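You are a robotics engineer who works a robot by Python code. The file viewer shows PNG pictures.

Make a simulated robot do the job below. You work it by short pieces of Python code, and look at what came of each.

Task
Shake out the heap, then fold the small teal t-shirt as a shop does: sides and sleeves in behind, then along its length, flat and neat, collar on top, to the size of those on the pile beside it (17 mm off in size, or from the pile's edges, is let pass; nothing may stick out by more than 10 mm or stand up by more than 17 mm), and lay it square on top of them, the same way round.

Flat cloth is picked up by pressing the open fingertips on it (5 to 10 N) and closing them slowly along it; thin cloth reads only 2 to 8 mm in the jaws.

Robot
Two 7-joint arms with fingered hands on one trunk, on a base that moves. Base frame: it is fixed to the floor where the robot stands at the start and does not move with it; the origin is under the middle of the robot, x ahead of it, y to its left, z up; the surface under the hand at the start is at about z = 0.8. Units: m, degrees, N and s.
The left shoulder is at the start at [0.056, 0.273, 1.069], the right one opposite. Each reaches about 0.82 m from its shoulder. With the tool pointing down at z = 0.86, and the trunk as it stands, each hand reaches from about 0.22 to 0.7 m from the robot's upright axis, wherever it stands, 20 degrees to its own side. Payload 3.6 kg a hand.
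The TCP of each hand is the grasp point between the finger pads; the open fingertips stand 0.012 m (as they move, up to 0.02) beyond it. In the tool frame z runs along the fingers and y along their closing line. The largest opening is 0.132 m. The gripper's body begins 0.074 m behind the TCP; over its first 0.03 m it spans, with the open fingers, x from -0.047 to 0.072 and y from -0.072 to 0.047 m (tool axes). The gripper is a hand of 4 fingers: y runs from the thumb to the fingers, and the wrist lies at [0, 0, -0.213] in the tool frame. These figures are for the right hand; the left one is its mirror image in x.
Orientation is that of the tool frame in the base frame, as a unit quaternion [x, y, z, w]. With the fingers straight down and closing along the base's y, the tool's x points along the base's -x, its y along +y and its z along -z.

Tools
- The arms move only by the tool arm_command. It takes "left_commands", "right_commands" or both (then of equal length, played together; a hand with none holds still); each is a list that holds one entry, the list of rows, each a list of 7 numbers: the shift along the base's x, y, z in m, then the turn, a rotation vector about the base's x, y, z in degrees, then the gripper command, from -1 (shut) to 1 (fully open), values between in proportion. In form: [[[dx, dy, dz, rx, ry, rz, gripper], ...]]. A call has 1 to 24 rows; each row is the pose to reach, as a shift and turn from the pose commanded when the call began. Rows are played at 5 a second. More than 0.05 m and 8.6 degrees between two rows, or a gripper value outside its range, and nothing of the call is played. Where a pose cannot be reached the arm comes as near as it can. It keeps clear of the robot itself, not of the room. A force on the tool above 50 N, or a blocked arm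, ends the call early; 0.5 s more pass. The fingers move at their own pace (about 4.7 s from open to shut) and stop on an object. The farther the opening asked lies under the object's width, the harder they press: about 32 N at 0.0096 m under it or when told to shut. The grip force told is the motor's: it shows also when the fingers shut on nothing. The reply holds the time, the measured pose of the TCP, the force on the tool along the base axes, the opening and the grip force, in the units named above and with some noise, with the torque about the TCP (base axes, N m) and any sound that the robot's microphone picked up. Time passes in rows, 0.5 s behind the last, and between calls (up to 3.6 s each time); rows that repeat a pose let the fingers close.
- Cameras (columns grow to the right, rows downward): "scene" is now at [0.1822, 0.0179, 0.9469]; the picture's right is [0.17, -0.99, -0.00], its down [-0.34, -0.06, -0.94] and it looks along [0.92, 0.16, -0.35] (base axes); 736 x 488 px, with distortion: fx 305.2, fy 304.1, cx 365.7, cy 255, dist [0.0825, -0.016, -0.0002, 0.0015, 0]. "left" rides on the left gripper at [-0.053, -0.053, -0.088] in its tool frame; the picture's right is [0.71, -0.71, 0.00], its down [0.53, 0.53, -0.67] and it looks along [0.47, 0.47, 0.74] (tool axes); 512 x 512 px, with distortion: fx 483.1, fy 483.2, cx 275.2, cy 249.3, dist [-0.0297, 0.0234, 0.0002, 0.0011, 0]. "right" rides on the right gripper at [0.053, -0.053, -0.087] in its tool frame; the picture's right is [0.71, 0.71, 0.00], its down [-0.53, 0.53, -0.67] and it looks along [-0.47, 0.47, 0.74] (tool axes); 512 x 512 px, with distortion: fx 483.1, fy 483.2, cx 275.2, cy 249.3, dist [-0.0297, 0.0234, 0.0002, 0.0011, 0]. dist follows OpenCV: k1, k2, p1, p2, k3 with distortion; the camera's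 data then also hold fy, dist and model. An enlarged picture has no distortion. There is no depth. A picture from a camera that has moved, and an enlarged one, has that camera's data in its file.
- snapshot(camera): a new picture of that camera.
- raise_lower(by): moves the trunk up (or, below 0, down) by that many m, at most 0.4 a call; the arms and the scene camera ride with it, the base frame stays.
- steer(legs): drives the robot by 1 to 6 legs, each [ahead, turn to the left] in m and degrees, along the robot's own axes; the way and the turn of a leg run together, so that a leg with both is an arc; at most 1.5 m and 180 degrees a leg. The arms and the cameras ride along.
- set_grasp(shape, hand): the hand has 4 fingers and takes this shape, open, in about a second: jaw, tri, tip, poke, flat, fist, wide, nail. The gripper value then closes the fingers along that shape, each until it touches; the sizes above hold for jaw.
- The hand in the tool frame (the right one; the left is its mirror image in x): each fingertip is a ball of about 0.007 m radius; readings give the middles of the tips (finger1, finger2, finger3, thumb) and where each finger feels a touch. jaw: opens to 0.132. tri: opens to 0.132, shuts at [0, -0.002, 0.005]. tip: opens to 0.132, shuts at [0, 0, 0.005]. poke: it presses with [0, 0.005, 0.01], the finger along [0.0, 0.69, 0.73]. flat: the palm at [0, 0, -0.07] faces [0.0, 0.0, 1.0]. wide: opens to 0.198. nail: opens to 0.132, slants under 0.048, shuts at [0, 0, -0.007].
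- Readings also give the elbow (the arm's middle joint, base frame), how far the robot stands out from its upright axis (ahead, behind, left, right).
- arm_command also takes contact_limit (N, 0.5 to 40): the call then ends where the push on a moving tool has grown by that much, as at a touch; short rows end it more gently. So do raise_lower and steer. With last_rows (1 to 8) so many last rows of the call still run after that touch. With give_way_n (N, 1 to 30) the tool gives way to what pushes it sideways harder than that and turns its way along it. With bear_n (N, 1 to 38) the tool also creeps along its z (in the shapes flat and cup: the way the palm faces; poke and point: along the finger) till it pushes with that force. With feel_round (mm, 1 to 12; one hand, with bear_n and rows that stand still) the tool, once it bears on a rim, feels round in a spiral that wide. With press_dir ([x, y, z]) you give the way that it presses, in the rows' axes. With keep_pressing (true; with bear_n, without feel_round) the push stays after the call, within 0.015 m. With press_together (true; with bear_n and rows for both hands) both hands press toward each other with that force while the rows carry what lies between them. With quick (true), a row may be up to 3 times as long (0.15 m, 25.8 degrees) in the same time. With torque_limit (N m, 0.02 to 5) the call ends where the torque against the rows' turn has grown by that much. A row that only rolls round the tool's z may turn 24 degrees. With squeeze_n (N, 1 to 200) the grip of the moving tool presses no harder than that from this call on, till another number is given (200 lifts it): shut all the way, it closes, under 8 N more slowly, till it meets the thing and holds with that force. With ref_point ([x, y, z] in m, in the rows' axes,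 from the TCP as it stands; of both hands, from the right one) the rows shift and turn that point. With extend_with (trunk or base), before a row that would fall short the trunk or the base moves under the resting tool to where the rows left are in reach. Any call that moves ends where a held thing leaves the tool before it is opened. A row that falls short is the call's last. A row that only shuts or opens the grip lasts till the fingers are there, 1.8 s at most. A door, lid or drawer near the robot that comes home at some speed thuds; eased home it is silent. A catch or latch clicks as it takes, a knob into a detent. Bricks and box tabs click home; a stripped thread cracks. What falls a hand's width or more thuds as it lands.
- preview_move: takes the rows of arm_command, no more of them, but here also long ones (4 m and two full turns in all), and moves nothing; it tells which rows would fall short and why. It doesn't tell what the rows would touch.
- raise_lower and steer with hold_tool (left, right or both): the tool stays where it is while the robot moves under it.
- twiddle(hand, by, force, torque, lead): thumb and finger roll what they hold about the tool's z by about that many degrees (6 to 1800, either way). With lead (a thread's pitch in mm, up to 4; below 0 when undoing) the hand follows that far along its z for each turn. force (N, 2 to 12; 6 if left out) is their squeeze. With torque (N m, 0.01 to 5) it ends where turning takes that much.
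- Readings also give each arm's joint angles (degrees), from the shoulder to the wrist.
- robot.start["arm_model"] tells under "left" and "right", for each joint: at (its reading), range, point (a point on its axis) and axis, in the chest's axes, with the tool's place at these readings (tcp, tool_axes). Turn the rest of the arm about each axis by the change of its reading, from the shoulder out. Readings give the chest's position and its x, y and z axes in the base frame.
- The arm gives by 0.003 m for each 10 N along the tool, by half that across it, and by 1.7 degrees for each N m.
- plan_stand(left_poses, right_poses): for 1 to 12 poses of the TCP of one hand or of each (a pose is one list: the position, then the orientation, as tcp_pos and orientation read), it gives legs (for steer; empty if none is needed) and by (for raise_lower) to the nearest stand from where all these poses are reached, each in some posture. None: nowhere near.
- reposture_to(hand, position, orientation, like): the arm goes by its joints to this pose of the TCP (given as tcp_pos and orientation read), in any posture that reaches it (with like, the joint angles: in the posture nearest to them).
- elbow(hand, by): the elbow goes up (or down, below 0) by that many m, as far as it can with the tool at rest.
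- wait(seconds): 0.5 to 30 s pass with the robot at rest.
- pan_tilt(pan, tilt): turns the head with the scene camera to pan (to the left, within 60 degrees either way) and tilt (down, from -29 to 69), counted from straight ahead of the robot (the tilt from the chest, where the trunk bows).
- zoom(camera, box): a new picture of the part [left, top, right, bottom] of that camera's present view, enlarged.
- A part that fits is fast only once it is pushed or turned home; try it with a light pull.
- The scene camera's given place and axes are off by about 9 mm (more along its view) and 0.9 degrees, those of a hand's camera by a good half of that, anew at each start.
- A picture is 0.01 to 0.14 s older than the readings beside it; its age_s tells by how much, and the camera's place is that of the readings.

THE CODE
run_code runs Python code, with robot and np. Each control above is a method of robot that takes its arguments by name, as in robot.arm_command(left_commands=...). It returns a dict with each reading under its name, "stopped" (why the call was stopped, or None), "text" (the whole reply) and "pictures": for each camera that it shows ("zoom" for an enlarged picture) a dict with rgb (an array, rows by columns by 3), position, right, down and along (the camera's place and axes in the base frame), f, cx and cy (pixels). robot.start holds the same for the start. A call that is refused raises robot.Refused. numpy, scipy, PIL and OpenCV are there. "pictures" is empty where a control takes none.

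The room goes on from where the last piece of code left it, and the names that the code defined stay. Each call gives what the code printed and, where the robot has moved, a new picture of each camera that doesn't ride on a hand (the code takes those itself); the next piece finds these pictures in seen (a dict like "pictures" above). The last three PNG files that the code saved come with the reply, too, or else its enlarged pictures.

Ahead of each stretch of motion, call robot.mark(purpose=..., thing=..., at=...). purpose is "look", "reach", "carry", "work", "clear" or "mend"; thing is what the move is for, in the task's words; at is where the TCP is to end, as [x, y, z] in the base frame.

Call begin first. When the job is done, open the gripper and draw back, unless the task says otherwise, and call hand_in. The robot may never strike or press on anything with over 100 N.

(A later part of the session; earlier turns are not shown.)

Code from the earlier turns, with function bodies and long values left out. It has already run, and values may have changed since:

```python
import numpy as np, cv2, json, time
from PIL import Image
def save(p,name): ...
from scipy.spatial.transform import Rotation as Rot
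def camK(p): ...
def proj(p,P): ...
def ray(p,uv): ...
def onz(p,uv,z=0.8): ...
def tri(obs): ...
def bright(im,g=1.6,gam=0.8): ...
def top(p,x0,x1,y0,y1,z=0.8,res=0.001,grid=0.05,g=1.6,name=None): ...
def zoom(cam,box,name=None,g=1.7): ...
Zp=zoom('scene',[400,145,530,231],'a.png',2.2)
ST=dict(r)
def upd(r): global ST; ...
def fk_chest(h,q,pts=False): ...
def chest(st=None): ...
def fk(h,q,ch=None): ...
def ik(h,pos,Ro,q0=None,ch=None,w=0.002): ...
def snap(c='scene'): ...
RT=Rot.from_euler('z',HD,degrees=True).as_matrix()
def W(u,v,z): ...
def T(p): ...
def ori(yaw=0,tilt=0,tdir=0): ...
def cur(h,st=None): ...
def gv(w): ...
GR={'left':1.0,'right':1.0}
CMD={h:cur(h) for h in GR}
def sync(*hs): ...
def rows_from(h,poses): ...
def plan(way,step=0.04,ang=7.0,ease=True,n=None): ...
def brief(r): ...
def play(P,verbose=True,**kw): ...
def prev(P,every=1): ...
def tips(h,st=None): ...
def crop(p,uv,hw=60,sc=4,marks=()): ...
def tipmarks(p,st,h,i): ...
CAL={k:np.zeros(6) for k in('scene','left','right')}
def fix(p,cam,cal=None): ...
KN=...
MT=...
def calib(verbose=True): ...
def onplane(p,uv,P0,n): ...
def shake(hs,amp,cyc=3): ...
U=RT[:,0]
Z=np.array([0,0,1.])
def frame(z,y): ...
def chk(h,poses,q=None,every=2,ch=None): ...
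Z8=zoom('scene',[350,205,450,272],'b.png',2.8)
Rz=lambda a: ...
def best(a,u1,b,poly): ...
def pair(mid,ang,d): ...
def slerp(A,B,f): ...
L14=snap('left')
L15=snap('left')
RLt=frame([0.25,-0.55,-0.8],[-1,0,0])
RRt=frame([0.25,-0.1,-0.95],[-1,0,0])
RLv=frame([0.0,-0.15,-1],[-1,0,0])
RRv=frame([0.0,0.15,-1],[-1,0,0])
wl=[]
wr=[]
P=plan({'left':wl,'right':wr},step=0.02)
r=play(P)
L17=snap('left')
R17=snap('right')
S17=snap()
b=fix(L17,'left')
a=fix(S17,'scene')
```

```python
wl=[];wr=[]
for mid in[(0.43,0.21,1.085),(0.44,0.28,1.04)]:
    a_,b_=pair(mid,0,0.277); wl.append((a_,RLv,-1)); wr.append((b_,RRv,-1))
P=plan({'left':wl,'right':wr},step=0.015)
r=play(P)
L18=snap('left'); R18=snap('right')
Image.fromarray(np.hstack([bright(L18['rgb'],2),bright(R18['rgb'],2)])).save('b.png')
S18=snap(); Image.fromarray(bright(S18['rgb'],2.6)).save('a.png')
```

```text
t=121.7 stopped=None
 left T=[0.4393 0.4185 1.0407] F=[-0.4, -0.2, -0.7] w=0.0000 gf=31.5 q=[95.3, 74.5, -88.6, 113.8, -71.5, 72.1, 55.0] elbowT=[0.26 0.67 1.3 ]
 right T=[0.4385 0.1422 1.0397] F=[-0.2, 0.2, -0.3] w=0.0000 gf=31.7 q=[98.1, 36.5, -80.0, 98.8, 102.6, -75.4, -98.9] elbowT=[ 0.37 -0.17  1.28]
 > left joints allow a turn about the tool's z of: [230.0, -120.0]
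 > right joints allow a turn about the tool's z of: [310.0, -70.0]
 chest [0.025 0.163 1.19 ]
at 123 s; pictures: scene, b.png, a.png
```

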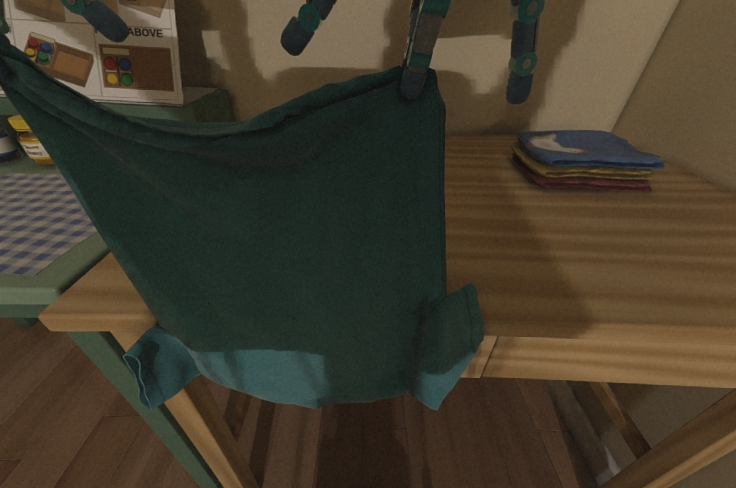

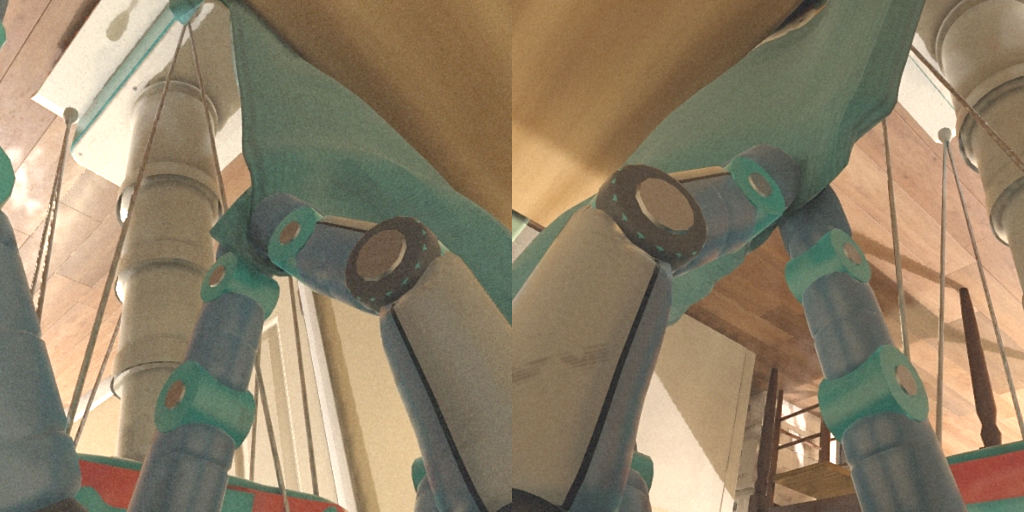

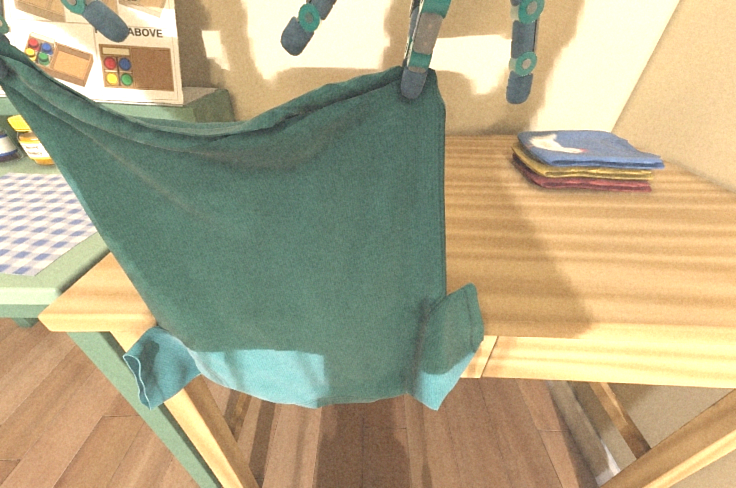

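```python
robot.mark(purpose="work", thing="teal t-shirt: draw it flat onto the table, face down", at=list(map(float,W(0.85,0.06,0.825))))
RLf=frame([0.40,-0.05,-0.92],[-1,0,0]); RRf=frame([0.40,0.05,-0.92],[-1,0,0])
wl=[];wr=[]
for mid,f,d in[((0.50,0.21,1.02),0.3,0.279),((0.58,0.20,0.96),0.7,0.281),((0.635,0.20,0.885),1.0,0.283)]:
    a_,b_=pair(mid,0,d); wl.append((a_,slerp(RLv,RLf,f),-1)); wr.append((b_,slerp(RRv,RRf,f),-1))
P=plan({'left':wl,'right':wr},step=0.025)
pv=prev(P)
assert 'every row is in reach' in pv['text']
r=play(P)
S19=snap(); Image.fromarray(bright(S19['rgb'],2.6)).save('a.png')
```

```text
every row is in reach
left fingertips at the last pose, as now bent (base frame): [[0.577, 0.496, 0.878], [0.581, 0.419, 0.873], [0.595, 0.337, 0.89], [0.586, 0.42, 0.882]]
right fingertips at the last pose, as now bent (base frame): [[0.632, 0.065, 0.877], [0.62, 0.141, 0.874], [0.611, 0.222, 0.889], [0.63, 0.142, 0.882]]
t=125.8 stopped=None
 left T=[0.6336 0.3416 0.8856] F=[0.2, 0.0, -0.4] w=0.0000 gf=31.8 q=[84.9, 39.4, -98.1, 75.8, -103.1, 49.1, 63.1] elbowT=[0.36 0.54 1.2 ]
 right T=[0.634  0.0589 0.8849] F=[-0.3, 0.3, 0.0] w=0.0000 gf=31.6 q=[83.3, 29.8, -91.8, 70.1, 72.0, -55.6, -113.2] elbowT=[ 0.37 -0.16  1.18]
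 > left joints allow a turn about the tool's z of: [230.0, -110.0]
 > right joints allow a turn about the tool's z of: [330.0, -60.0]
 chest [0.025 0.163 1.19 ]
at 126 s; pictures: scene, a.png
```

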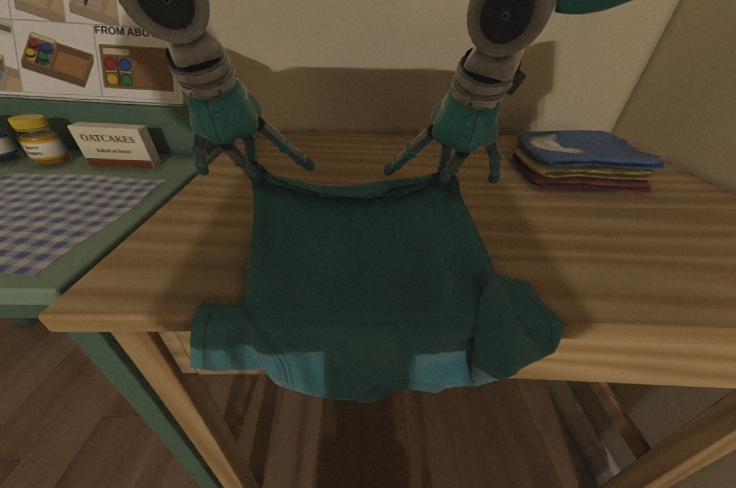

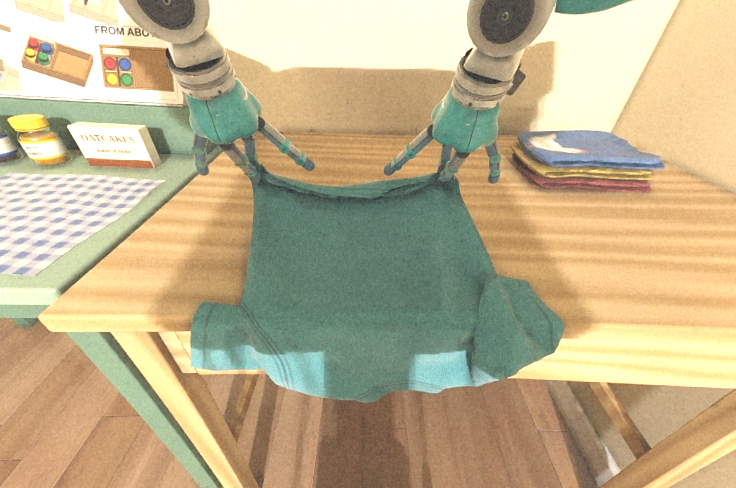

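```python
r=upd(robot.steer(legs=[[0.19,0]])); brief(r); sync(); print(r['robot x, y, heading'])
m=(T(CMD['left'][0])+T(CMD['right'][0]))/2; print(m)
RLf=frame([0.36,0,-0.93],[-1,0,0]); RRf=RLf.copy()
a_,b_=pair((0.852,m[1],0.835),0,0.288)
P=plan({'left':[(a_,RLf,-1)],'right':[(b_,RRf,-1)]},step=0.015)
pv=prev(P)
if 'every row is in reach' in pv['text']: r=play(P)
upd(robot.pan_tilt(pan=0,tilt=48))
S20=snap(); Image.fromarray(bright(S20['rgb'],2.6)).save('a.png')
```

```text
t=128.4 stopped=None
 left T=[0.8218 0.3413 0.8861] F=[-0.3, -0.4, -0.3] w=0.0000 gf=31.7 q=[84.9, 39.5, -98.1, 75.9, -103.1, 49.1, 63.2] elbowT=[0.55 0.54 1.2 ]
 right T=[0.8216 0.0591 0.8854] F=[-0.2, 0.1, 0.0] w=0.0000 gf=31.4 q=[83.3, 29.8, -91.8, 70.3, 72.0, -55.6, -113.1] elbowT=[ 0.56 -0.16  1.18]
 chest [0.213 0.164 1.19 ]
[0.1847, 0.1928, 7.6]
[0.82167707 0.20018895 0.88575   ]
every row is in reach
left fingertips at the last pose, as now bent (base frame): [[0.793, 0.527, 0.831], [0.798, 0.451, 0.822], [0.812, 0.368, 0.835], [0.803, 0.451, 0.831]]
right fingertips at the last pose, as now bent (base frame): [[0.85, 0.091, 0.831], [0.838, 0.166, 0.824], [0.828, 0.248, 0.834], [0.847, 0.167, 0.831]]
t=130.7 stopped=None
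 left T=[0.8519 0.3443 0.8348] F=[-0.2, -0.3, 0.0] w=0.0000 gf=31.9 q=[79.9, 28.8, -97.6, 55.6, -98.6, 48.9, 50.9] elbowT=[0.56 0.49 1.16]
 right T=[0.8541 0.0562 0.8353] F=[-0.4, 0.5, 0.2] w=0.0000 gf=31.8 q=[78.9, 17.8, -90.6, 45.6, 76.8, -54.4, -128.8] elbowT=[ 0.56 -0.11  1.14]
 > left joints allow a turn about the tool's z of: [220.0, -120.0]
 > right joints allow a turn about the tool's z of: [310.0, -40.0]
 chest [0.213 0.165 1.19 ]
at 132 s; pictures: scene, a.png
```

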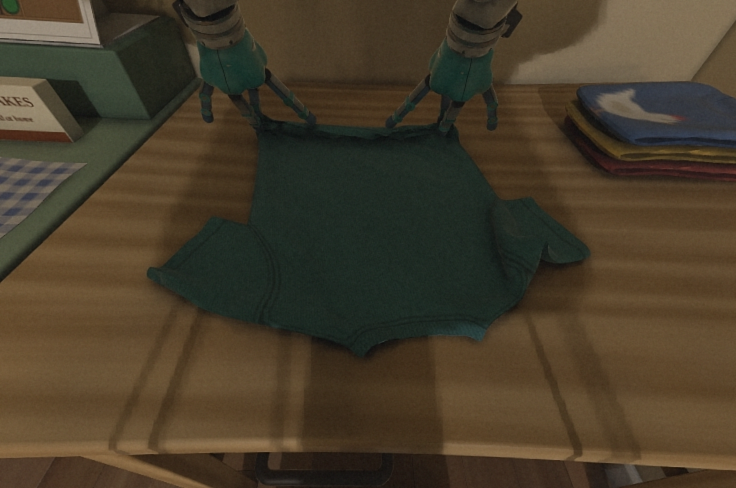

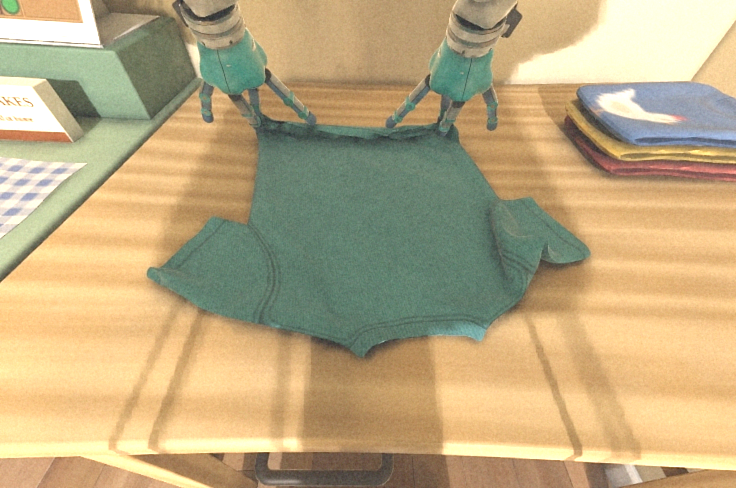

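```python
L20=snap('left'); R20=snap('right')
Image.fromarray(np.hstack([bright(L20['rgb'],2),bright(R20['rgb'],2)])).save('b.png')
Z20=zoom('scene',[230,70,490,200],'a.png',3.2)
Z20b=zoom('scene',[420,170,620,350],'c.png',3.2)
```

```text
at 132 s; pictures: b.png, a.png, c.png
```

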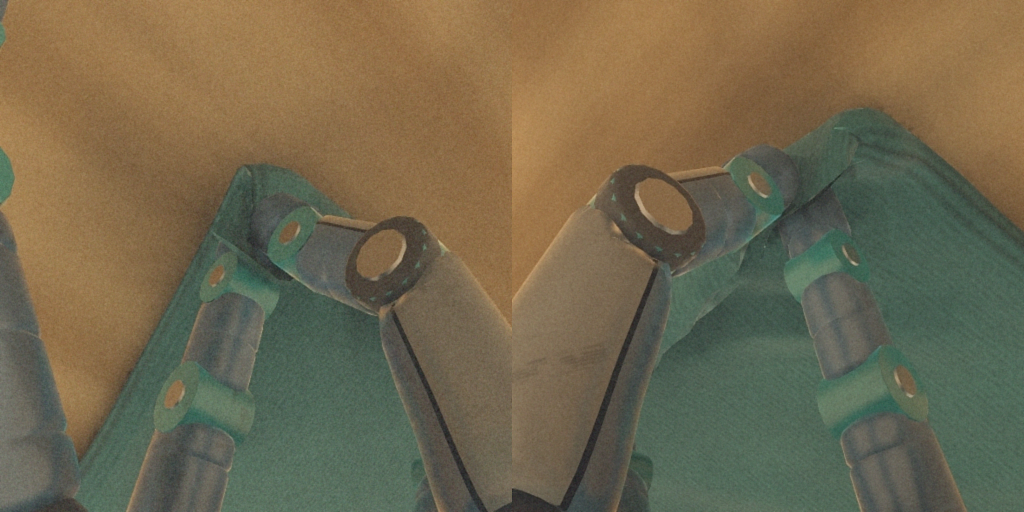

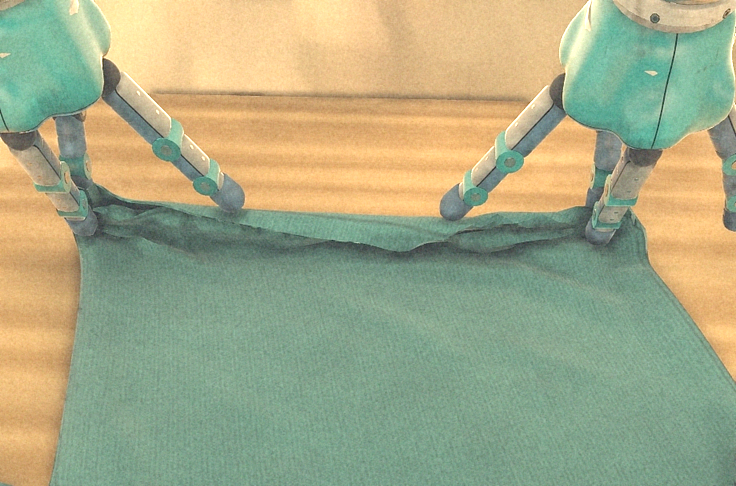

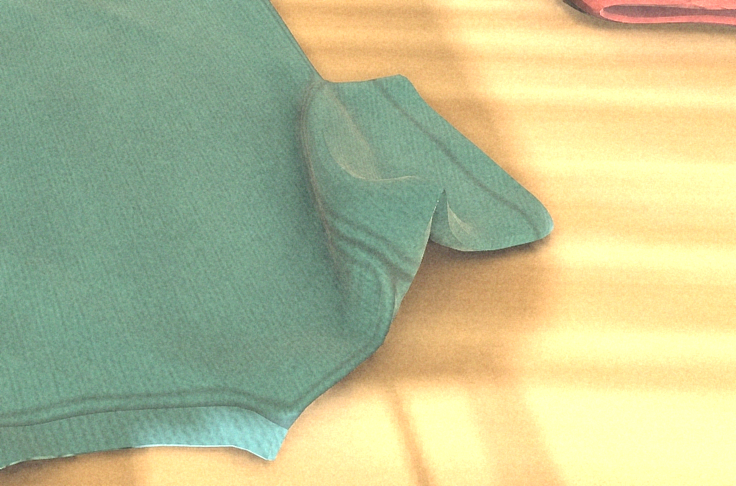

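```python
def chest_at(ub,vb,hd,rise):
    # interpolated from readings: rise 0 -> bow 4.84 deg, x .0173 ; 0.15 -> x .004 ; 0.30 -> 0
    bow=np.interp(rise,[0,0.15,0.30],[4.84,BOW15,0.1]); x=np.interp(rise,[0,0.15,0.3],[0.0173,0.004,0.0005])
    Rb=RT@Rz(hd); return W(ub,vb,0)+Rb@np.array([x,0,1.0395+rise]),Rb@Rot.from_euler('y',bow,degrees=True).as_matrix()
BOW15=np.degrees(np.arcsin(-ST['chest axes'][0][2])); print(BOW15, T([*ST['robot x, y, heading'][:2],0]), ST['stands out'])
for ub,rise in[(0.208,0.15),(0.208,0.0),(0.25,0.05),(0.25,0.0),(0.28,0.0)]:
    ch=chest_at(ub,0.167,0.2,rise); out=[]
    for tilt in(10,0,-10,-20):
        Rq=ori(90,tilt,0)
        out.append((tilt,round(ik('left',W(0.865,0.35,0.83),Rq,None,ch)[1],3),round(ik('right',W(0.865,0.05,0.83),Rq,None,ch)[1],3)))
    print(ub,rise,out)
# rods
def line3(obs):
    Ns=[]
    for p,u1,u2 in obs:
        c,v=ray(p,[u1,u2]); n=np.cross(v[0],v[1]); n/=np.linalg.norm(n); Ns.append((n,n@c))
    return Ns
print('anchor',T(tri([(fix(L15,'left'),(118,413)),(fix(L14,'left'),(127,478))])[0]))
X,e=tri([(fix(L17,'left'),(233,68)),(fix(L18,'left'),(188,22))]); print(T(X),e)
X,e=tri([(fix(L17,'left'),(20,55)),(fix(L18,'left'),(70,115))]); print(T(X),e)
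```

```text
1.0084577873143639 [0.20769595 0.16744429 0.        ] [0.68, 0.26, 0.41, 0.35]
0.208 0.15 [(10, np.float64(0.003), np.float64(0.01)), (0, np.float64(0.02), np.float64(0.026)), (-10, np.float64(0.037), np.float64(0.042)), (-20, np.float64(0.054), np.float64(0.059))]
0.208 0.0 [(10, np.float64(0.0), np.float64(0.0)), (0, np.float64(0.002), np.float64(0.008)), (-10, np.float64(0.019), np.float64(0.024)), (-20, np.float64(0.037), np.float64(0.041))]
0.25 0.05 [(10, np.float64(0.0), np.float64(0.0)), (0, np.float64(0.0), np.float64(0.0)), (-10, np.float64(0.004), np.float64(0.009)), (-20, np.float64(0.021), np.float64(0.026))]
0.25 0.0 [(10, np.float64(0.0), np.float64(0.0)), (0, np.float64(0.0), np.float64(0.0)), (-10, np.float64(0.0), np.float64(0.005)), (-20, np.float64(0.017), np.float64(0.022))]
0.28 0.0 [(10, np.float64(0.0), np.float64(0.0)), (0, np.float64(0.0), np.float64(0.0)), (-10, np.float64(0.0), np.float64(0.0)), (-20, np.float64(0.003), np.float64(0.009))]
anchor [0.98992153 0.63573687 1.67634409]
[0.85502029 0.74586418 2.20318153] [0.011227608304793999, 0.011227608304794114]
[-0.11148393  0.33218825  0.24746653] [0.0012899068154632663, 0.001289906815463317]
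at 132 s; pictures: none, as the robot has not moved
```

```python
robot.mark(purpose="work", thing="teal t-shirt: unroll the hem and lay it flat", at=list(map(float,W(0.862,0.05,0.82))))
r=upd(robot.raise_lower(by=-0.10,hold_tool='both')); brief(r)
r=upd(robot.steer(legs=[[0.04,0]],hold_tool='both')); brief(r); sync(); print(T([*r['robot x, y, heading'][:2],0]))
Rv=ori(90,-2,0)
a_,b_=pair((0.858,0.2,0.865),0,0.298)
P=plan({'left':[(a_,Rv,-1)],'right':[(b_,Rv,-1)]},step=0.015,ang=5)
pv=prev(P)
if 'every row is in reach' in pv['text']: r=play(P)
Z21=zoom('scene',[200,20,540,190],'a.png',3.2)
```

```text
t=134.1 stopped=None
 left T=[0.8523 0.3448 0.8353] F=[-0.2, -0.4, -0.3] w=0.0000 gf=32.0 q=[91.0, 38.2, -95.0, 68.6, -95.5, 57.5, 53.7] elbowT=[0.56 0.52 1.12]
 right T=[0.8535 0.0568 0.8359] F=[-0.2, 0.5, 0.2] w=0.0000 gf=31.7 q=[89.7, 28.1, -88.2, 61.5, 79.2, -63.4, -123.5] elbowT=[ 0.57 -0.14  1.1 ]
 chest [0.221 0.164 1.091]
t=135.6 stopped=None
 left T=[0.8525 0.3445 0.8356] F=[0.0, -0.5, -0.4] w=0.0000 gf=31.4 q=[92.1, 43.6, -96.5, 82.5, -100.4, 57.8, 63.8] elbowT=[0.59 0.55 1.13]
 right T=[0.854  0.0564 0.8357] F=[-0.6, 0.3, 0.3] w=0.0000 gf=32.0 q=[89.8, 33.5, -89.0, 75.9, 75.9, -64.9, -113.9] elbowT=[ 0.61 -0.17  1.11]
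 chest [0.261 0.164 1.091]
[0.24842147 0.16578521 0.        ]
every row is in reach
left fingertips at the last pose, as now bent (base frame): [[0.797, 0.532, 0.861], [0.798, 0.456, 0.855], [0.817, 0.373, 0.865], [0.806, 0.457, 0.861]]
right fingertips at the last pose, as now bent (base frame): [[0.854, 0.085, 0.86], [0.839, 0.16, 0.855], [0.833, 0.243, 0.863], [0.851, 0.162, 0.857]]
t=137.8 stopped=None
 left T=[0.8583 0.3486 0.8644] F=[-0.4, -0.9, -0.7] w=0.0000 gf=32.3 q=[92.6, 31.2, -89.8, 48.2, -75.2, 81.6, 33.6] elbowT=[0.61 0.48 1.12]
 right T=[0.858  0.0506 0.8646] F=[-0.2, 1.0, 0.1] w=0.0000 gf=32.2 q=[91.9, 19.9, -81.2, 37.7, 97.8, -86.2, -144.8] elbowT=[ 0.62 -0.09  1.1 ]
 > left joints allow a turn about the tool's z of: [200.0, -140.0]
 > right joints allow a turn about the tool's z of: [320.0, -20.0]
 chest [0.261 0.164 1.091]
at 138 s; pictures: scene, a.png
```

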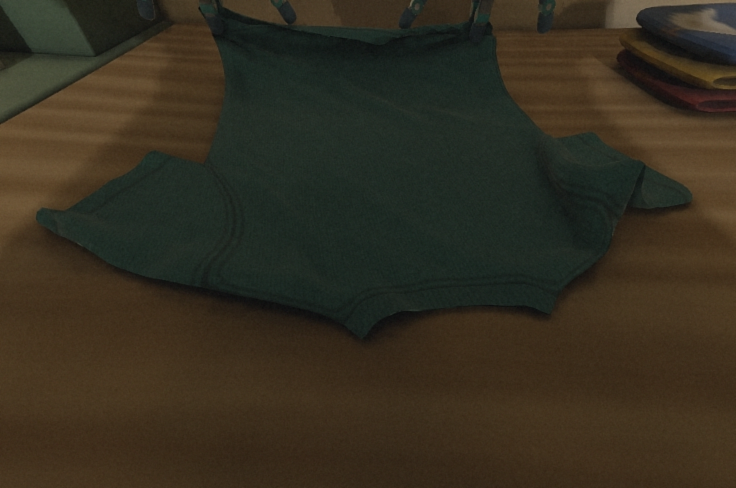

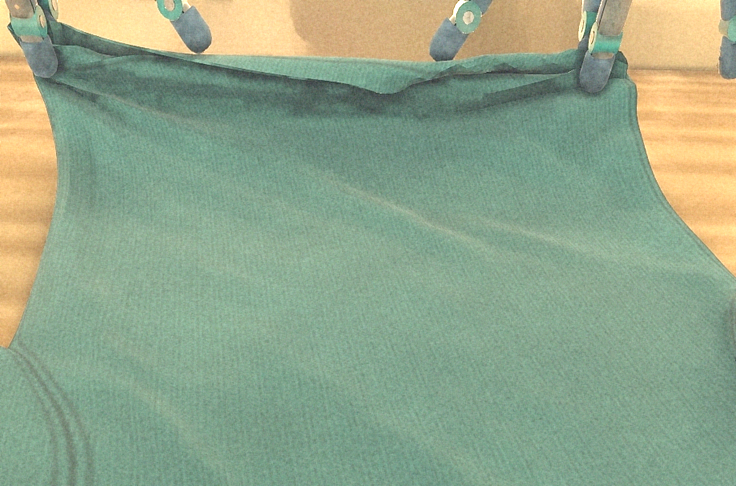

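```python
Rv=ori(90,-6,0)
a_,b_=pair((0.872,0.2,0.822),0,0.297)
P=plan({'left':[(a_,Rv,-1)],'right':[(b_,Rv,-1)]},step=0.012,ang=5)
pv=prev(P)
if 'every row is in reach' not in pv['text']:
    Rv=ori(90,0,0); P=plan({'left':[(a_,Rv,-1)],'right':[(b_,Rv,-1)]},step=0.012,ang=5); pv=prev(P)
if 'every row is in reach' in pv['text']:
    r=play(P)
    Z22=zoom('scene',[200,20,540,190],'a.png',3.2)
    L22=snap('left'); R22=snap('right')
    Image.fromarray(np.hstack([bright(L22['rgb'],2.6),bright(R22['rgb'],2.6)])).save('b.png')
```

```text
right hand would fall short: row 3, 4, 5 (row 3: the arm is stretched; short by 0.003 m and 0.0 degrees; the last pose is in reach with the trunk moved by -0.1 m; with extend_with the robot looks for a place from which the rows are in reach)
left fingertips at the last pose, as now bent (base frame): [[0.81, 0.533, 0.818], [0.811, 0.457, 0.812], [0.831, 0.375, 0.822], [0.82, 0.458, 0.818]]
right fingertips at the last pose, as now bent (base frame): [[0.867, 0.088, 0.817], [0.852, 0.162, 0.813], [0.847, 0.245, 0.82], [0.863, 0.164, 0.814]]
every row is in reach
left fingertips at the last pose, as now bent (base frame): [[0.811, 0.533, 0.818], [0.812, 0.457, 0.812], [0.831, 0.375, 0.822], [0.82, 0.458, 0.818]]
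right fingertips at the last pose, as now bent (base frame): [[0.868, 0.088, 0.817], [0.853, 0.162, 0.812], [0.847, 0.245, 0.82], [0.864, 0.164, 0.814]]
t=139.6 stopped=None
 left T=[0.872  0.3482 0.8221] F=[-0.6, -0.5, 0.0] w=0.0000 gf=32.2 q=[88.9, 26.5, -90.4, 40.6, -76.8, 77.3, 29.6] elbowT=[0.61 0.47 1.09]
 right T=[0.8715 0.0506 0.8228] F=[-0.6, 1.1, 2.7] w=0.0000 gf=32.5 q=[88.7, 14.5, -81.4, 28.3, 95.0, -81.6, -149.5] elbowT=[ 0.61 -0.07  1.08]
 > left joints allow a turn about the tool's z of: [200.0, -140.0]
 > right joints allow a turn about the tool's z of: [320.0, -20.0]
 chest [0.261 0.164 1.091]
at 140 s; pictures: scene, a.png, b.png
```

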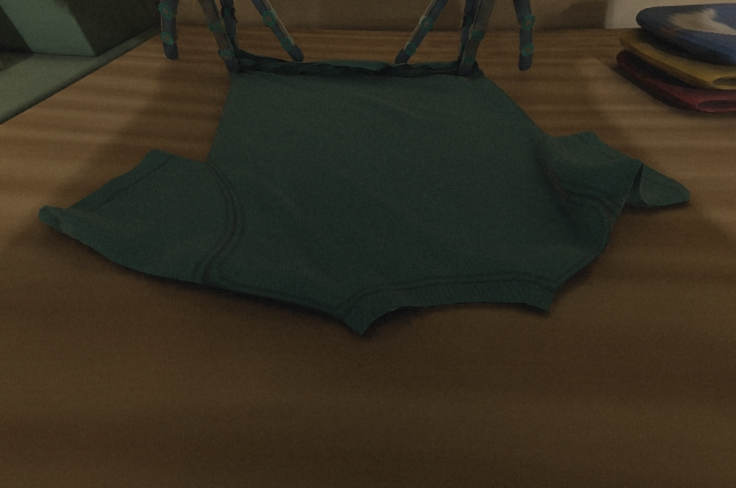

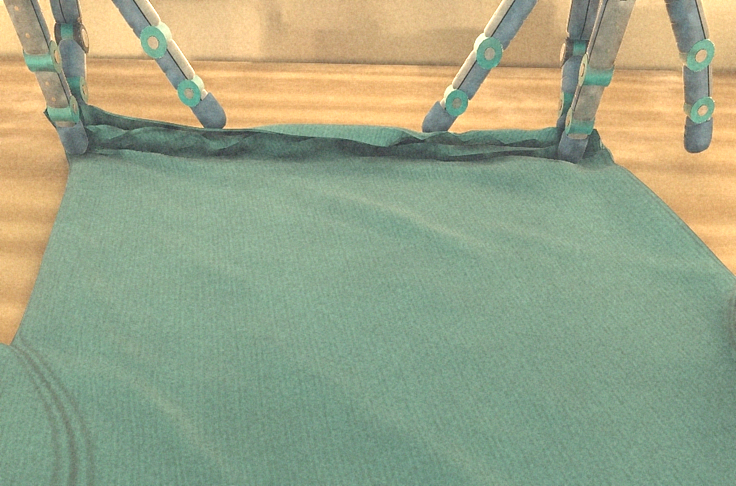

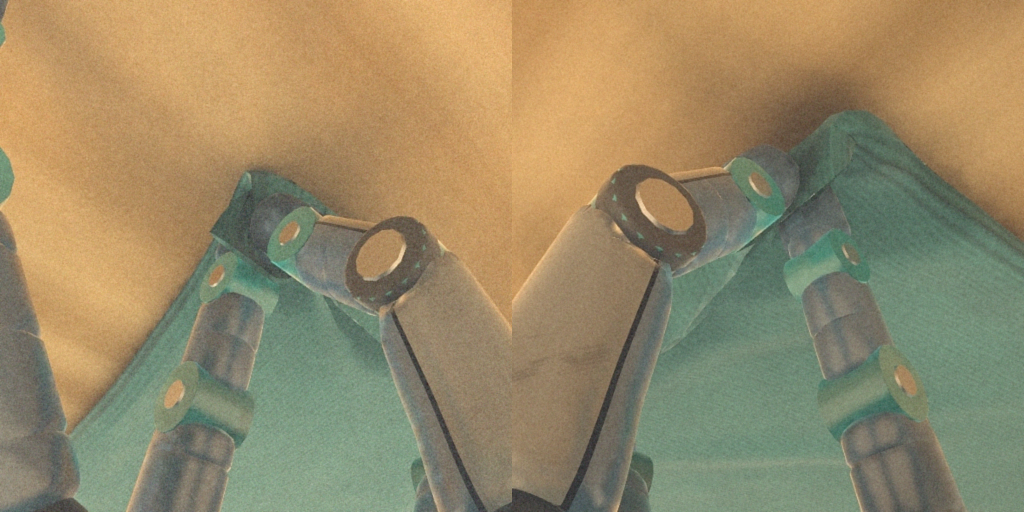

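```python
robot.mark(purpose="clear", thing="teal t-shirt", at=list(map(float,W(0.88,0.05,1.12))))
g=gv(0.035)
P={}
for h in('left','right'):
    p,Rq=CMD[h]; R2=ori(90,8,0)
    P[h]=[(p+Z*0.003,Rq,g),(p+Z*0.003,Rq,g),(p+W(0.008,0,0.008),slerp(Rq,R2,0.4),g),(p+W(0.016,0,0.022),slerp(Rq,R2,0.8),g),(p+W(0.018,0,0.05),R2,g)]
r=play(P)
r=upd(robot.raise_lower(by=0.27)); brief(r); sync()
upd(robot.pan_tilt(pan=0,tilt=58))
S23=snap(); ST23=dict(ST)
def topT(p,u0,u1,v0,v1,z=0.803,res=0.001,grid=0.05,g=2.4,name=None):
    q=dict(p)
    for k in('position','right','down','along'): q[k]=T(p[k])
    return top(q,u0,u1,v0,v1,z,res,grid,g,name)
topT(fix(S23,'scene'),0.40,1.0,-0.45,0.55,res=0.001,name='a.png');
```

```text
t=141.1 stopped=None
 left T=[0.8898 0.3488 0.8717] F=[-0.4, 0.0, -0.7] w=0.0363 gf=0.0 q=[93.4, 32.6, -90.7, 51.0, -80.3, 73.2, 36.2] elbowT=[0.61 0.49 1.13]
 right T=[0.8903 0.0502 0.8713] F=[0.0, -0.1, 0.0] w=0.0353 gf=0.1 q=[92.8, 21.8, -83.6, 41.5, 93.9, -77.5, -141.8] elbowT=[ 0.62 -0.1   1.11]
 > left joints allow a turn about the tool's z of: [200.0, -140.0]
 > right joints allow a turn about the tool's z of: [310.0, -30.0]
 chest [0.261 0.164 1.092]
t=145.1 stopped=None
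 left T=[0.8905 0.3483 1.141 ] F=[0.0, 0.1, -0.4] w=0.0361 gf=0.1 q=[89.0, 28.1, -86.4, 43.3, -83.0, 75.6, 32.2] elbowT=[0.6  0.47 1.39]
 right T=[0.8901 0.0511 1.1403] F=[-0.2, 0.2, 0.0] w=0.0353 gf=0.1 q=[82.0, 12.7, -48.7, 32.0, 60.2, -88.0, -149.1] elbowT=[ 0.6  -0.07  1.34]
 chest [0.251 0.164 1.36 ]
at 146 s; pictures: scene, a.png
```

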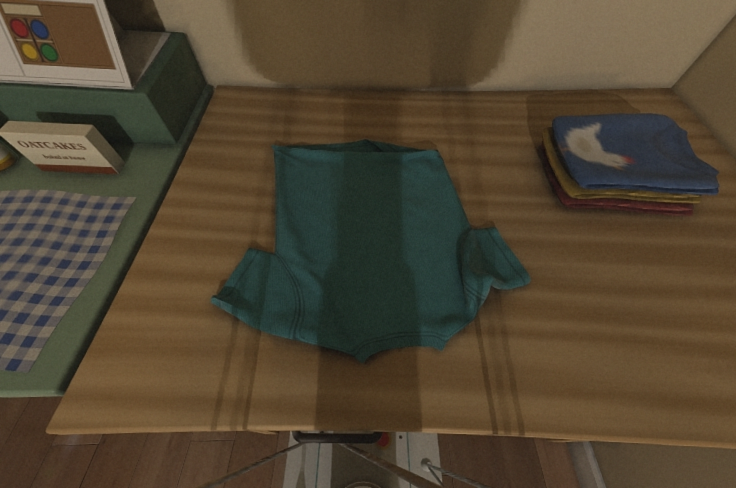

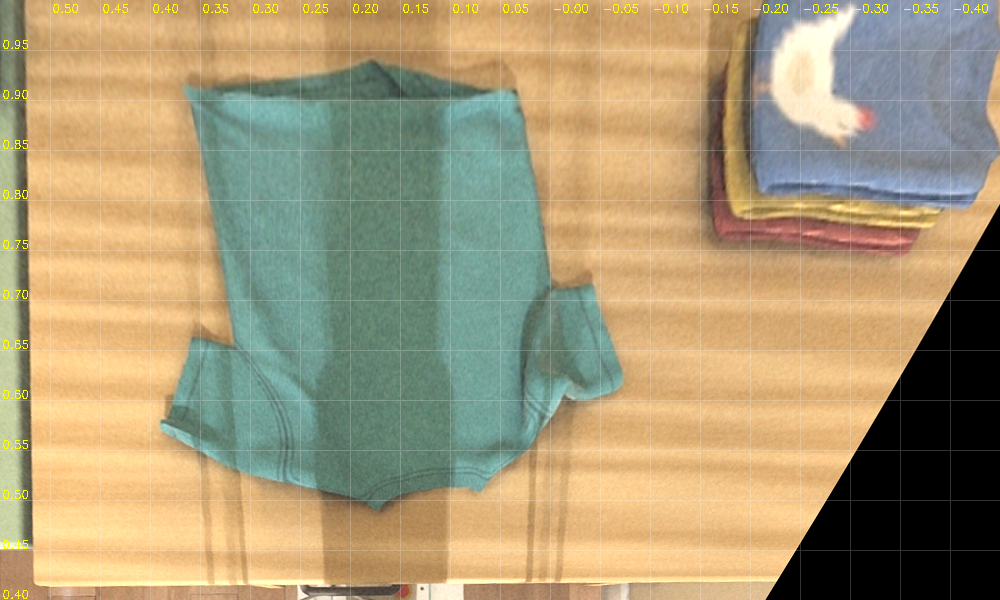

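```python
Z23a=zoom('scene',[260,110,460,200],'a.png',3.0)
Z23b=zoom('scene',[190,120,550,380],'b.png',3.0)
Z23p=zoom('scene',[525,95,735,235],'c.png',3.0)
L23=snap('left'); R23=snap('right')
```

```text
at 146 s; pictures: a.png, b.png, c.png
```

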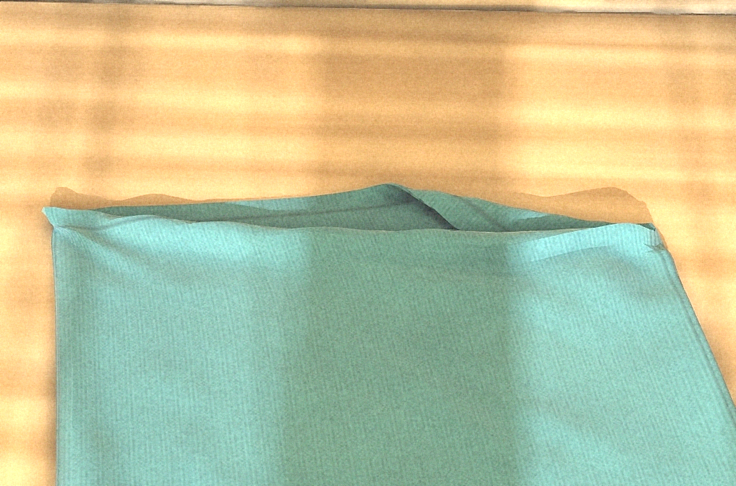

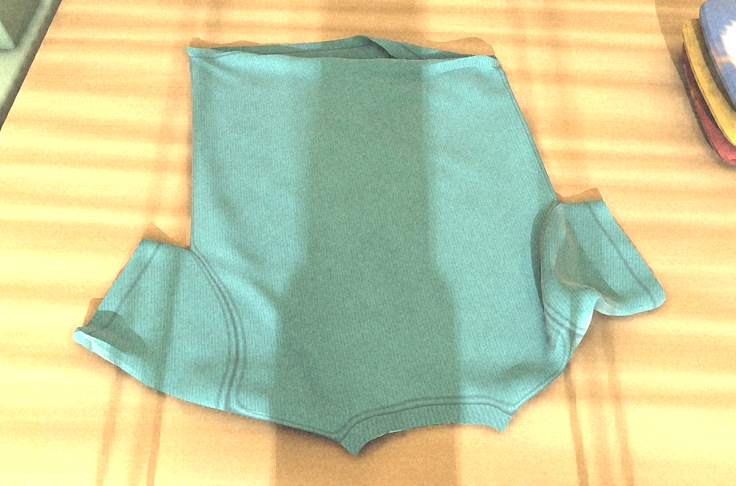

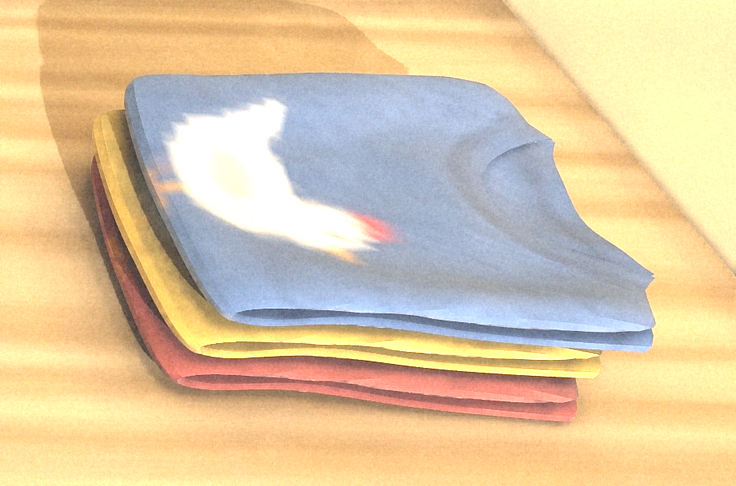

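```python
Image.fromarray(np.hstack([bright(L23['rgb'],2.4),bright(R23['rgb'],2.4)])).save('a.png')
topT(fix(Z23b,'scene'),0.46,0.96,-0.1,0.45,res=0.0006,name='b.png',g=2.8);
```

```text
at 146 s; pictures: a.png, b.png
```

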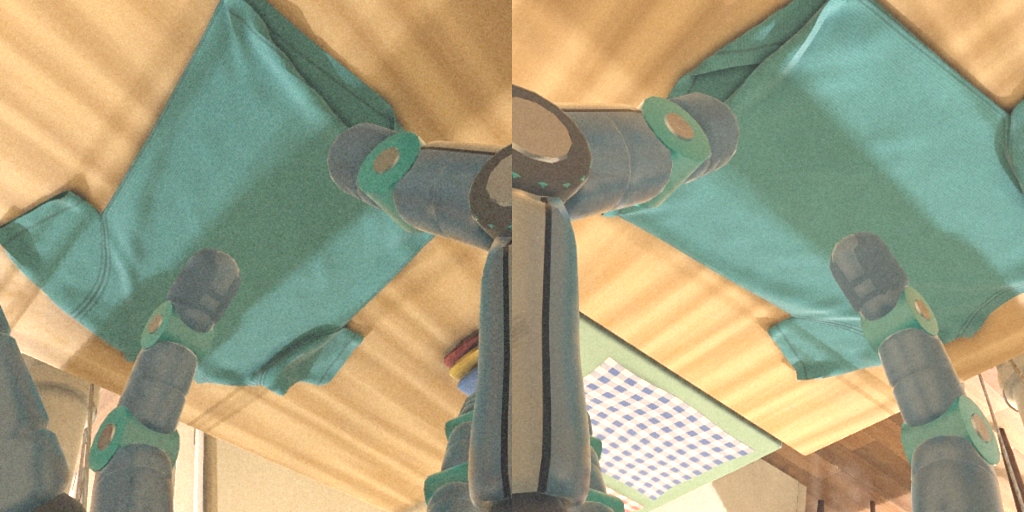

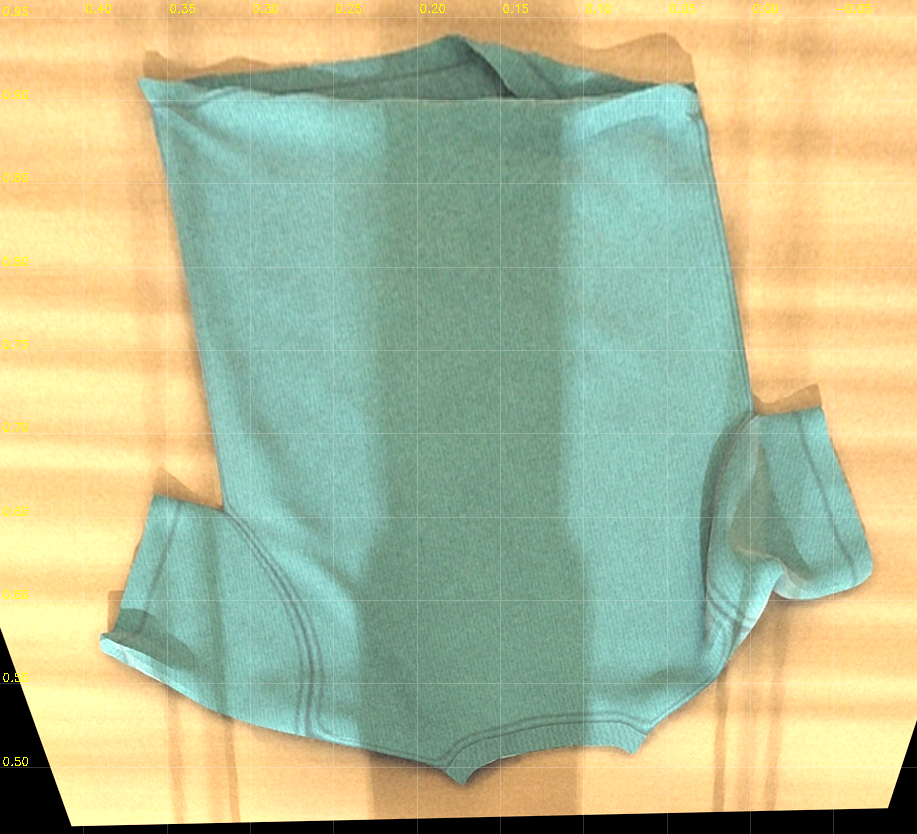

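```python
Z23l=zoom('left',[200,0,420,220],'a.png',2.8)
Z23r=zoom('right',[140,0,400,260],'b.png',2.8)
Z23l2=zoom('left',[0,150,400,420],'c.png',2.6)
```

```text
at 146 s; pictures: a.png, b.png, c.png
```

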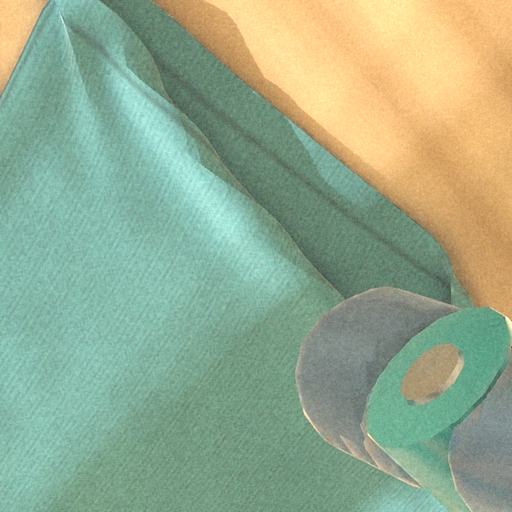

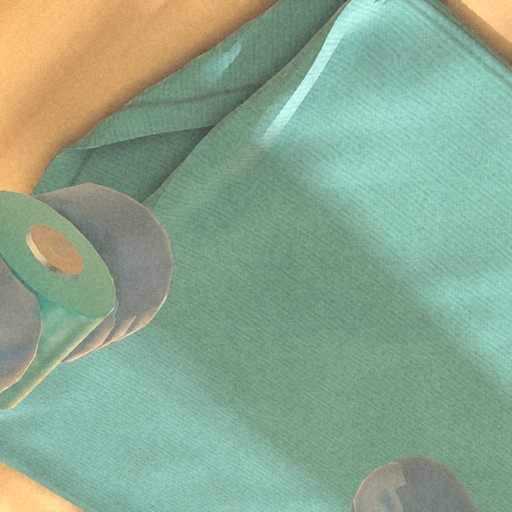

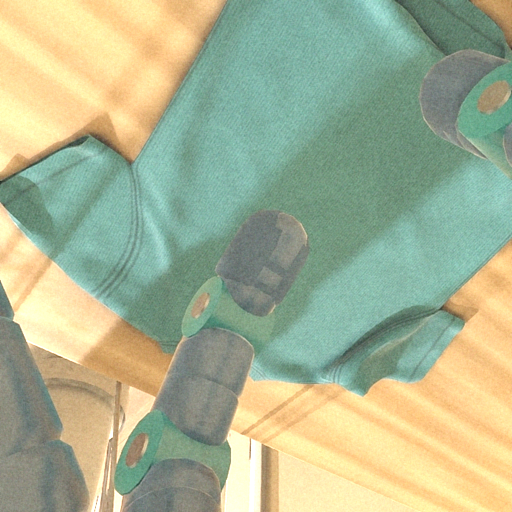

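```python
s,rr,ll='scene','right','left'
MT[0].append((Z23p,s,(372,228))); MT[1].append((Z23p,s,(275,103))); MT[2].append((Z23p,s,(355,260)))
MT+=[[(Z23b,s,(191,248)),(Z23l2,ll,(132,163))],
 [(Z23b,s,(143,238)),(Z23l2,ll,(90,135)),(R23,rr,(255,328))],
 [(Z23b,s,(75,335)),(R23,rr,(285,378))],
 [(Z23b,s,(602,199)),(Z23l2,ll,(466,323))],
 [(Z23b,s,(598,296)),(Z23l2,ll,(363,395))],
 [(Z23b,s,(502,431)),(Z23l2,ll,(254,380))],
 [(Z23a,s,(44,208)),(R23,rr,(92,216))],
 [(Z23a,s,(390,184)),(Z23r,rr,(62,150))],
 [(Zp,s,(654,254)),(Z23p,s,(654,277))],[(Zp,s,(575,144)),(Z23p,s,(553,141))],[(Zp,s,(640,322)),(Z23p,s,(651,349))],[(Zp,s,(607,418)),(Z23p,s,(575,420))],[(Zp,s,(610,363)),(Z23p,s,(597,376))],
 [(Zp,s,(160,293)),(Z23p,s,(236,314))]]
KN+=[(Z8,s,(318,297),None,0.003)][:0]
def show():
    for m in MT:
        X,e=tri([(fix(p,cam),uv) for p,cam,uv in m]); print(T(X).round(4),(np.array(e)*1000).round(1))
calib(False)
for k in CAL: print(k,(CAL[k][:3]*1000).round(1),np.degrees(CAL[k][3:]).round(2))
show()
```

```text
scene [-6.4  6.1 -3.7] [-0.6  -0.02  1.22]
left [-0.4 -0.5  2.2] [0.12 0.08 0.08]
right [-3.1  4.3 11.5] [-0.36 -0.78 -0.44]
[ 0.8154 -0.2508  0.8587] [1.4 0.4 1.1]
[ 0.9005 -0.2311  0.8656] [1.1 0.4 0.8]
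[ 0.7894 -0.2288  0.8621] [0.6 0.5 1.1]
[0.7046 0.0199 0.8221] [0.3 0.6 0.2 0.2]
[ 0.5622 -0.031   0.8096] [0.2 0.7 1.  1.4]
[0.6486 0.0677 0.8735] [0.2 0.5 0.8 1.4 2.1]
[0.5501 0.1803 0.8089] [0.8 0.4 0.4]
[ 0.5947 -0.0105  0.8574] [0.8 1.2 0.7 0.8 0.5]
[1.0896 0.5241 0.8102] [3.5 3.7 1.2 2.3]
[0.4166 0.5132 0.8003] [1.9 2.1 2.3]
[0.6524 0.3142 0.8049] [0.3 0.3]
[0.6587 0.3523 0.8076] [2.1 3.2 4. ]
[0.5707 0.3861 0.8067] [0.4 0.4]
[ 0.7105 -0.0389  0.8098] [0.4 0.4]
[5.939e-01 3.000e-04 8.458e-01] [0.2 0.2]
[0.5064 0.0711 0.8067] [0.4 0.4]
[0.8937 0.3592 0.8146] [1.1 1.1]
[0.9252 0.1789 0.8131] [2.2 2.2]
[ 0.7915 -0.3766  0.8539] [0.9 0.9]
[ 0.8915 -0.3794  0.8539] [0.8 0.8]
[ 0.7501 -0.3572  0.8477] [0.1 0.1]
[ 0.7427 -0.3543  0.8063] [0.3 0.3]
[ 0.753  -0.353   0.8263] [0.3 0.3]
[ 0.7555 -0.164   0.8578] [0.1 0.1]
at 146 s; pictures: none, as the robot has not moved
```

```python
ZT=0.802
PR=W(0.797,0.036,0.826)
robot.mark(purpose="mend", thing="teal t-shirt: shake out the tucked-in hem", at=list(map(float,PR)))
r=upd(robot.raise_lower(by=-0.15)); sync()
Rq=ori(90+8,0,0)
P=plan({'right':[(PR+Z*0.04,Rq,gv(0.036)),(PR,Rq,gv(0.036))]},step=0.03)
pv=prev(P)
assert 'every row is in reach' in pv['text']
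r=play(P)
def press(hs,f=6,n=3):
    P={h:[(CMD[h][0],CMD[h][1],GR[h])]*n for h in hs}
    return play(P,bear_n=f)
def pinch(hs,f=6,w0=None,n=6,pre=4):
    P={}
    for h in hs:
        w=(GR[h]+1)/2*0.132; p,Rq=CMD[h]
        P[h]=[(p,Rq,GR[h])]*pre+[(p,Rq,gv(w*(1-(i+1)/n))) for i in range(n)]+[(p,Rq,-1.0)]
    return play(P,bear_n=f)
r=pinch(['right']); print(r['right_fingertips'])
upd(robot.pan_tilt(pan=0,tilt=45))
zoom('right',[130,80,390,340],'a.png',2.8)
Image.fromarray(bright(snap('left')['rgb'],2.6)).save('b.png')
```

```text
every row is in reach
right fingertips at the last pose, as now bent (base frame): [[0.811, 0.049, 0.832], [0.763, 0.132, 0.82], [0.76, 0.231, 0.834], [0.809, 0.145, 0.82]]
t=150.9 stopped=None
 left T=[0.8907 0.3485 0.9918] F=[-0.3, 0.0, -0.3] w=0.0361 gf=0.0 q=[88.6, 29.0, -83.6, 44.9, -85.7, 76.6, 33.1] elbowT=[0.6  0.48 1.23]
 right T=[0.7966 0.0359 0.8245] F=[-0.2, 0.4, 0.1] w=0.0353 gf=0.1 q=[55.2, 13.1, -40.0, 55.0, 44.2, -91.4, -151.0] elbowT=[ 0.55 -0.12  1.05]
 > right joints allow a turn about the tool's z of: [270.0, -20.0]
 chest [0.253 0.164 1.211]
t=155.5 stopped=None
 left T=[0.8899 0.3488 0.9916] F=[-0.3, 0.1, -0.1] w=0.0361 gf=0.0 q=[88.6, 29.0, -83.7, 45.0, -85.7, 76.6, 33.2] elbowT=[0.6  0.48 1.23]
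 right T=[0.7974 0.0361 0.8131] F=[-0.7, 0.7, 5.9] w=0.0149 gf=31.9 q=[55.0, 12.4, -40.5, 52.7, 43.8, -89.3, -151.9] elbowT=[ 0.55 -0.12  1.05]
 > right joints allow a turn about the tool's z of: [280.0, -20.0]
 chest [0.252 0.164 1.211]
[[0.0761, 0.0002, 0.0037], [-0.0003, 0.0047, -0.0004], [-0.0842, -0.0002, -0.0004], [-0.0001, -0.0069, 0.0022]]
at 157 s; pictures: scene, a.png, b.png
```

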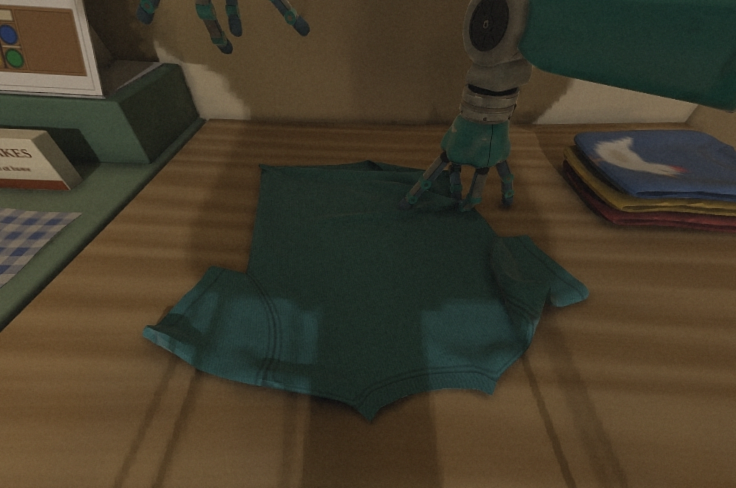

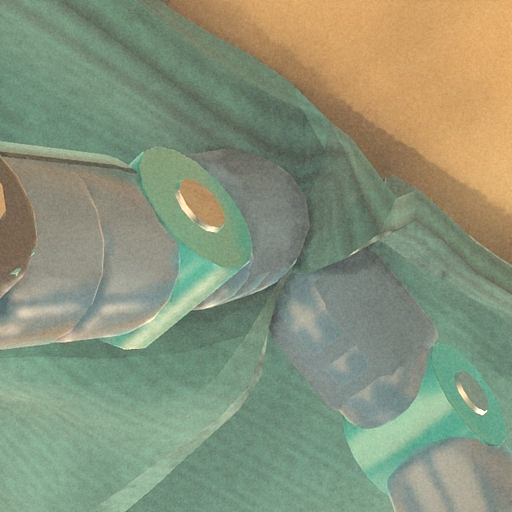

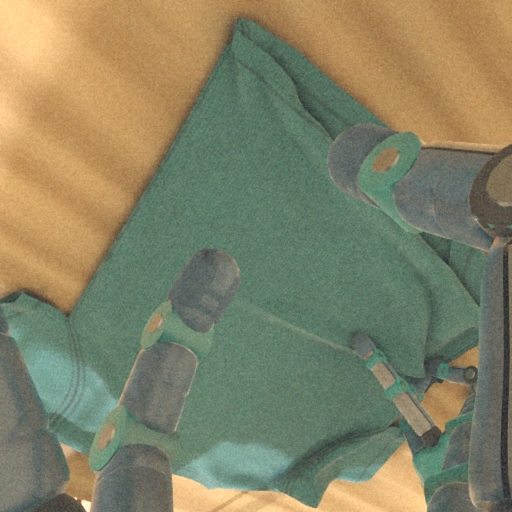

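```python
p,Rq=CMD['right']; Rq=ori(98,0,0)
P=plan({'right':[(W(0.795,0.038,0.85),Rq,-1),(W(0.755,0.06,0.98),Rq,-1)]},step=0.03)
r=play(P); print(r['right_fingertips'])
zoom('right',[0,0,512,512],'a.png',2.8)
Image.fromarray(bright(snap('left')['rgb'],2.6)).save('b.png')
```

```text
t=158.5 stopped=None
 left T=[0.8904 0.3487 0.9917] F=[-0.2, 0.7, -0.3] w=0.0361 gf=0.0 q=[88.6, 29.1, -83.6, 45.1, -85.7, 76.6, 33.2] elbowT=[0.6  0.48 1.23]
 right T=[0.7548 0.0594 0.9771] F=[0.0, 0.6, -0.3] w=0.0139 gf=32.2 q=[67.9, 26.3, -50.1, 80.8, 68.0, -103.9, -128.6] elbowT=[ 0.59 -0.17  1.13]
 > right joints allow a turn about the tool's z of: [300.0, -40.0]
 chest [0.253 0.164 1.211]
[[0.0749, 0.0008, 0.0043], [0.0, 0.0048, 0.0009], [-0.0842, -0.0002, -0.0004], [0.0001, -0.0083, 0.0029]]
at 159 s; pictures: scene, a.png, b.png
```

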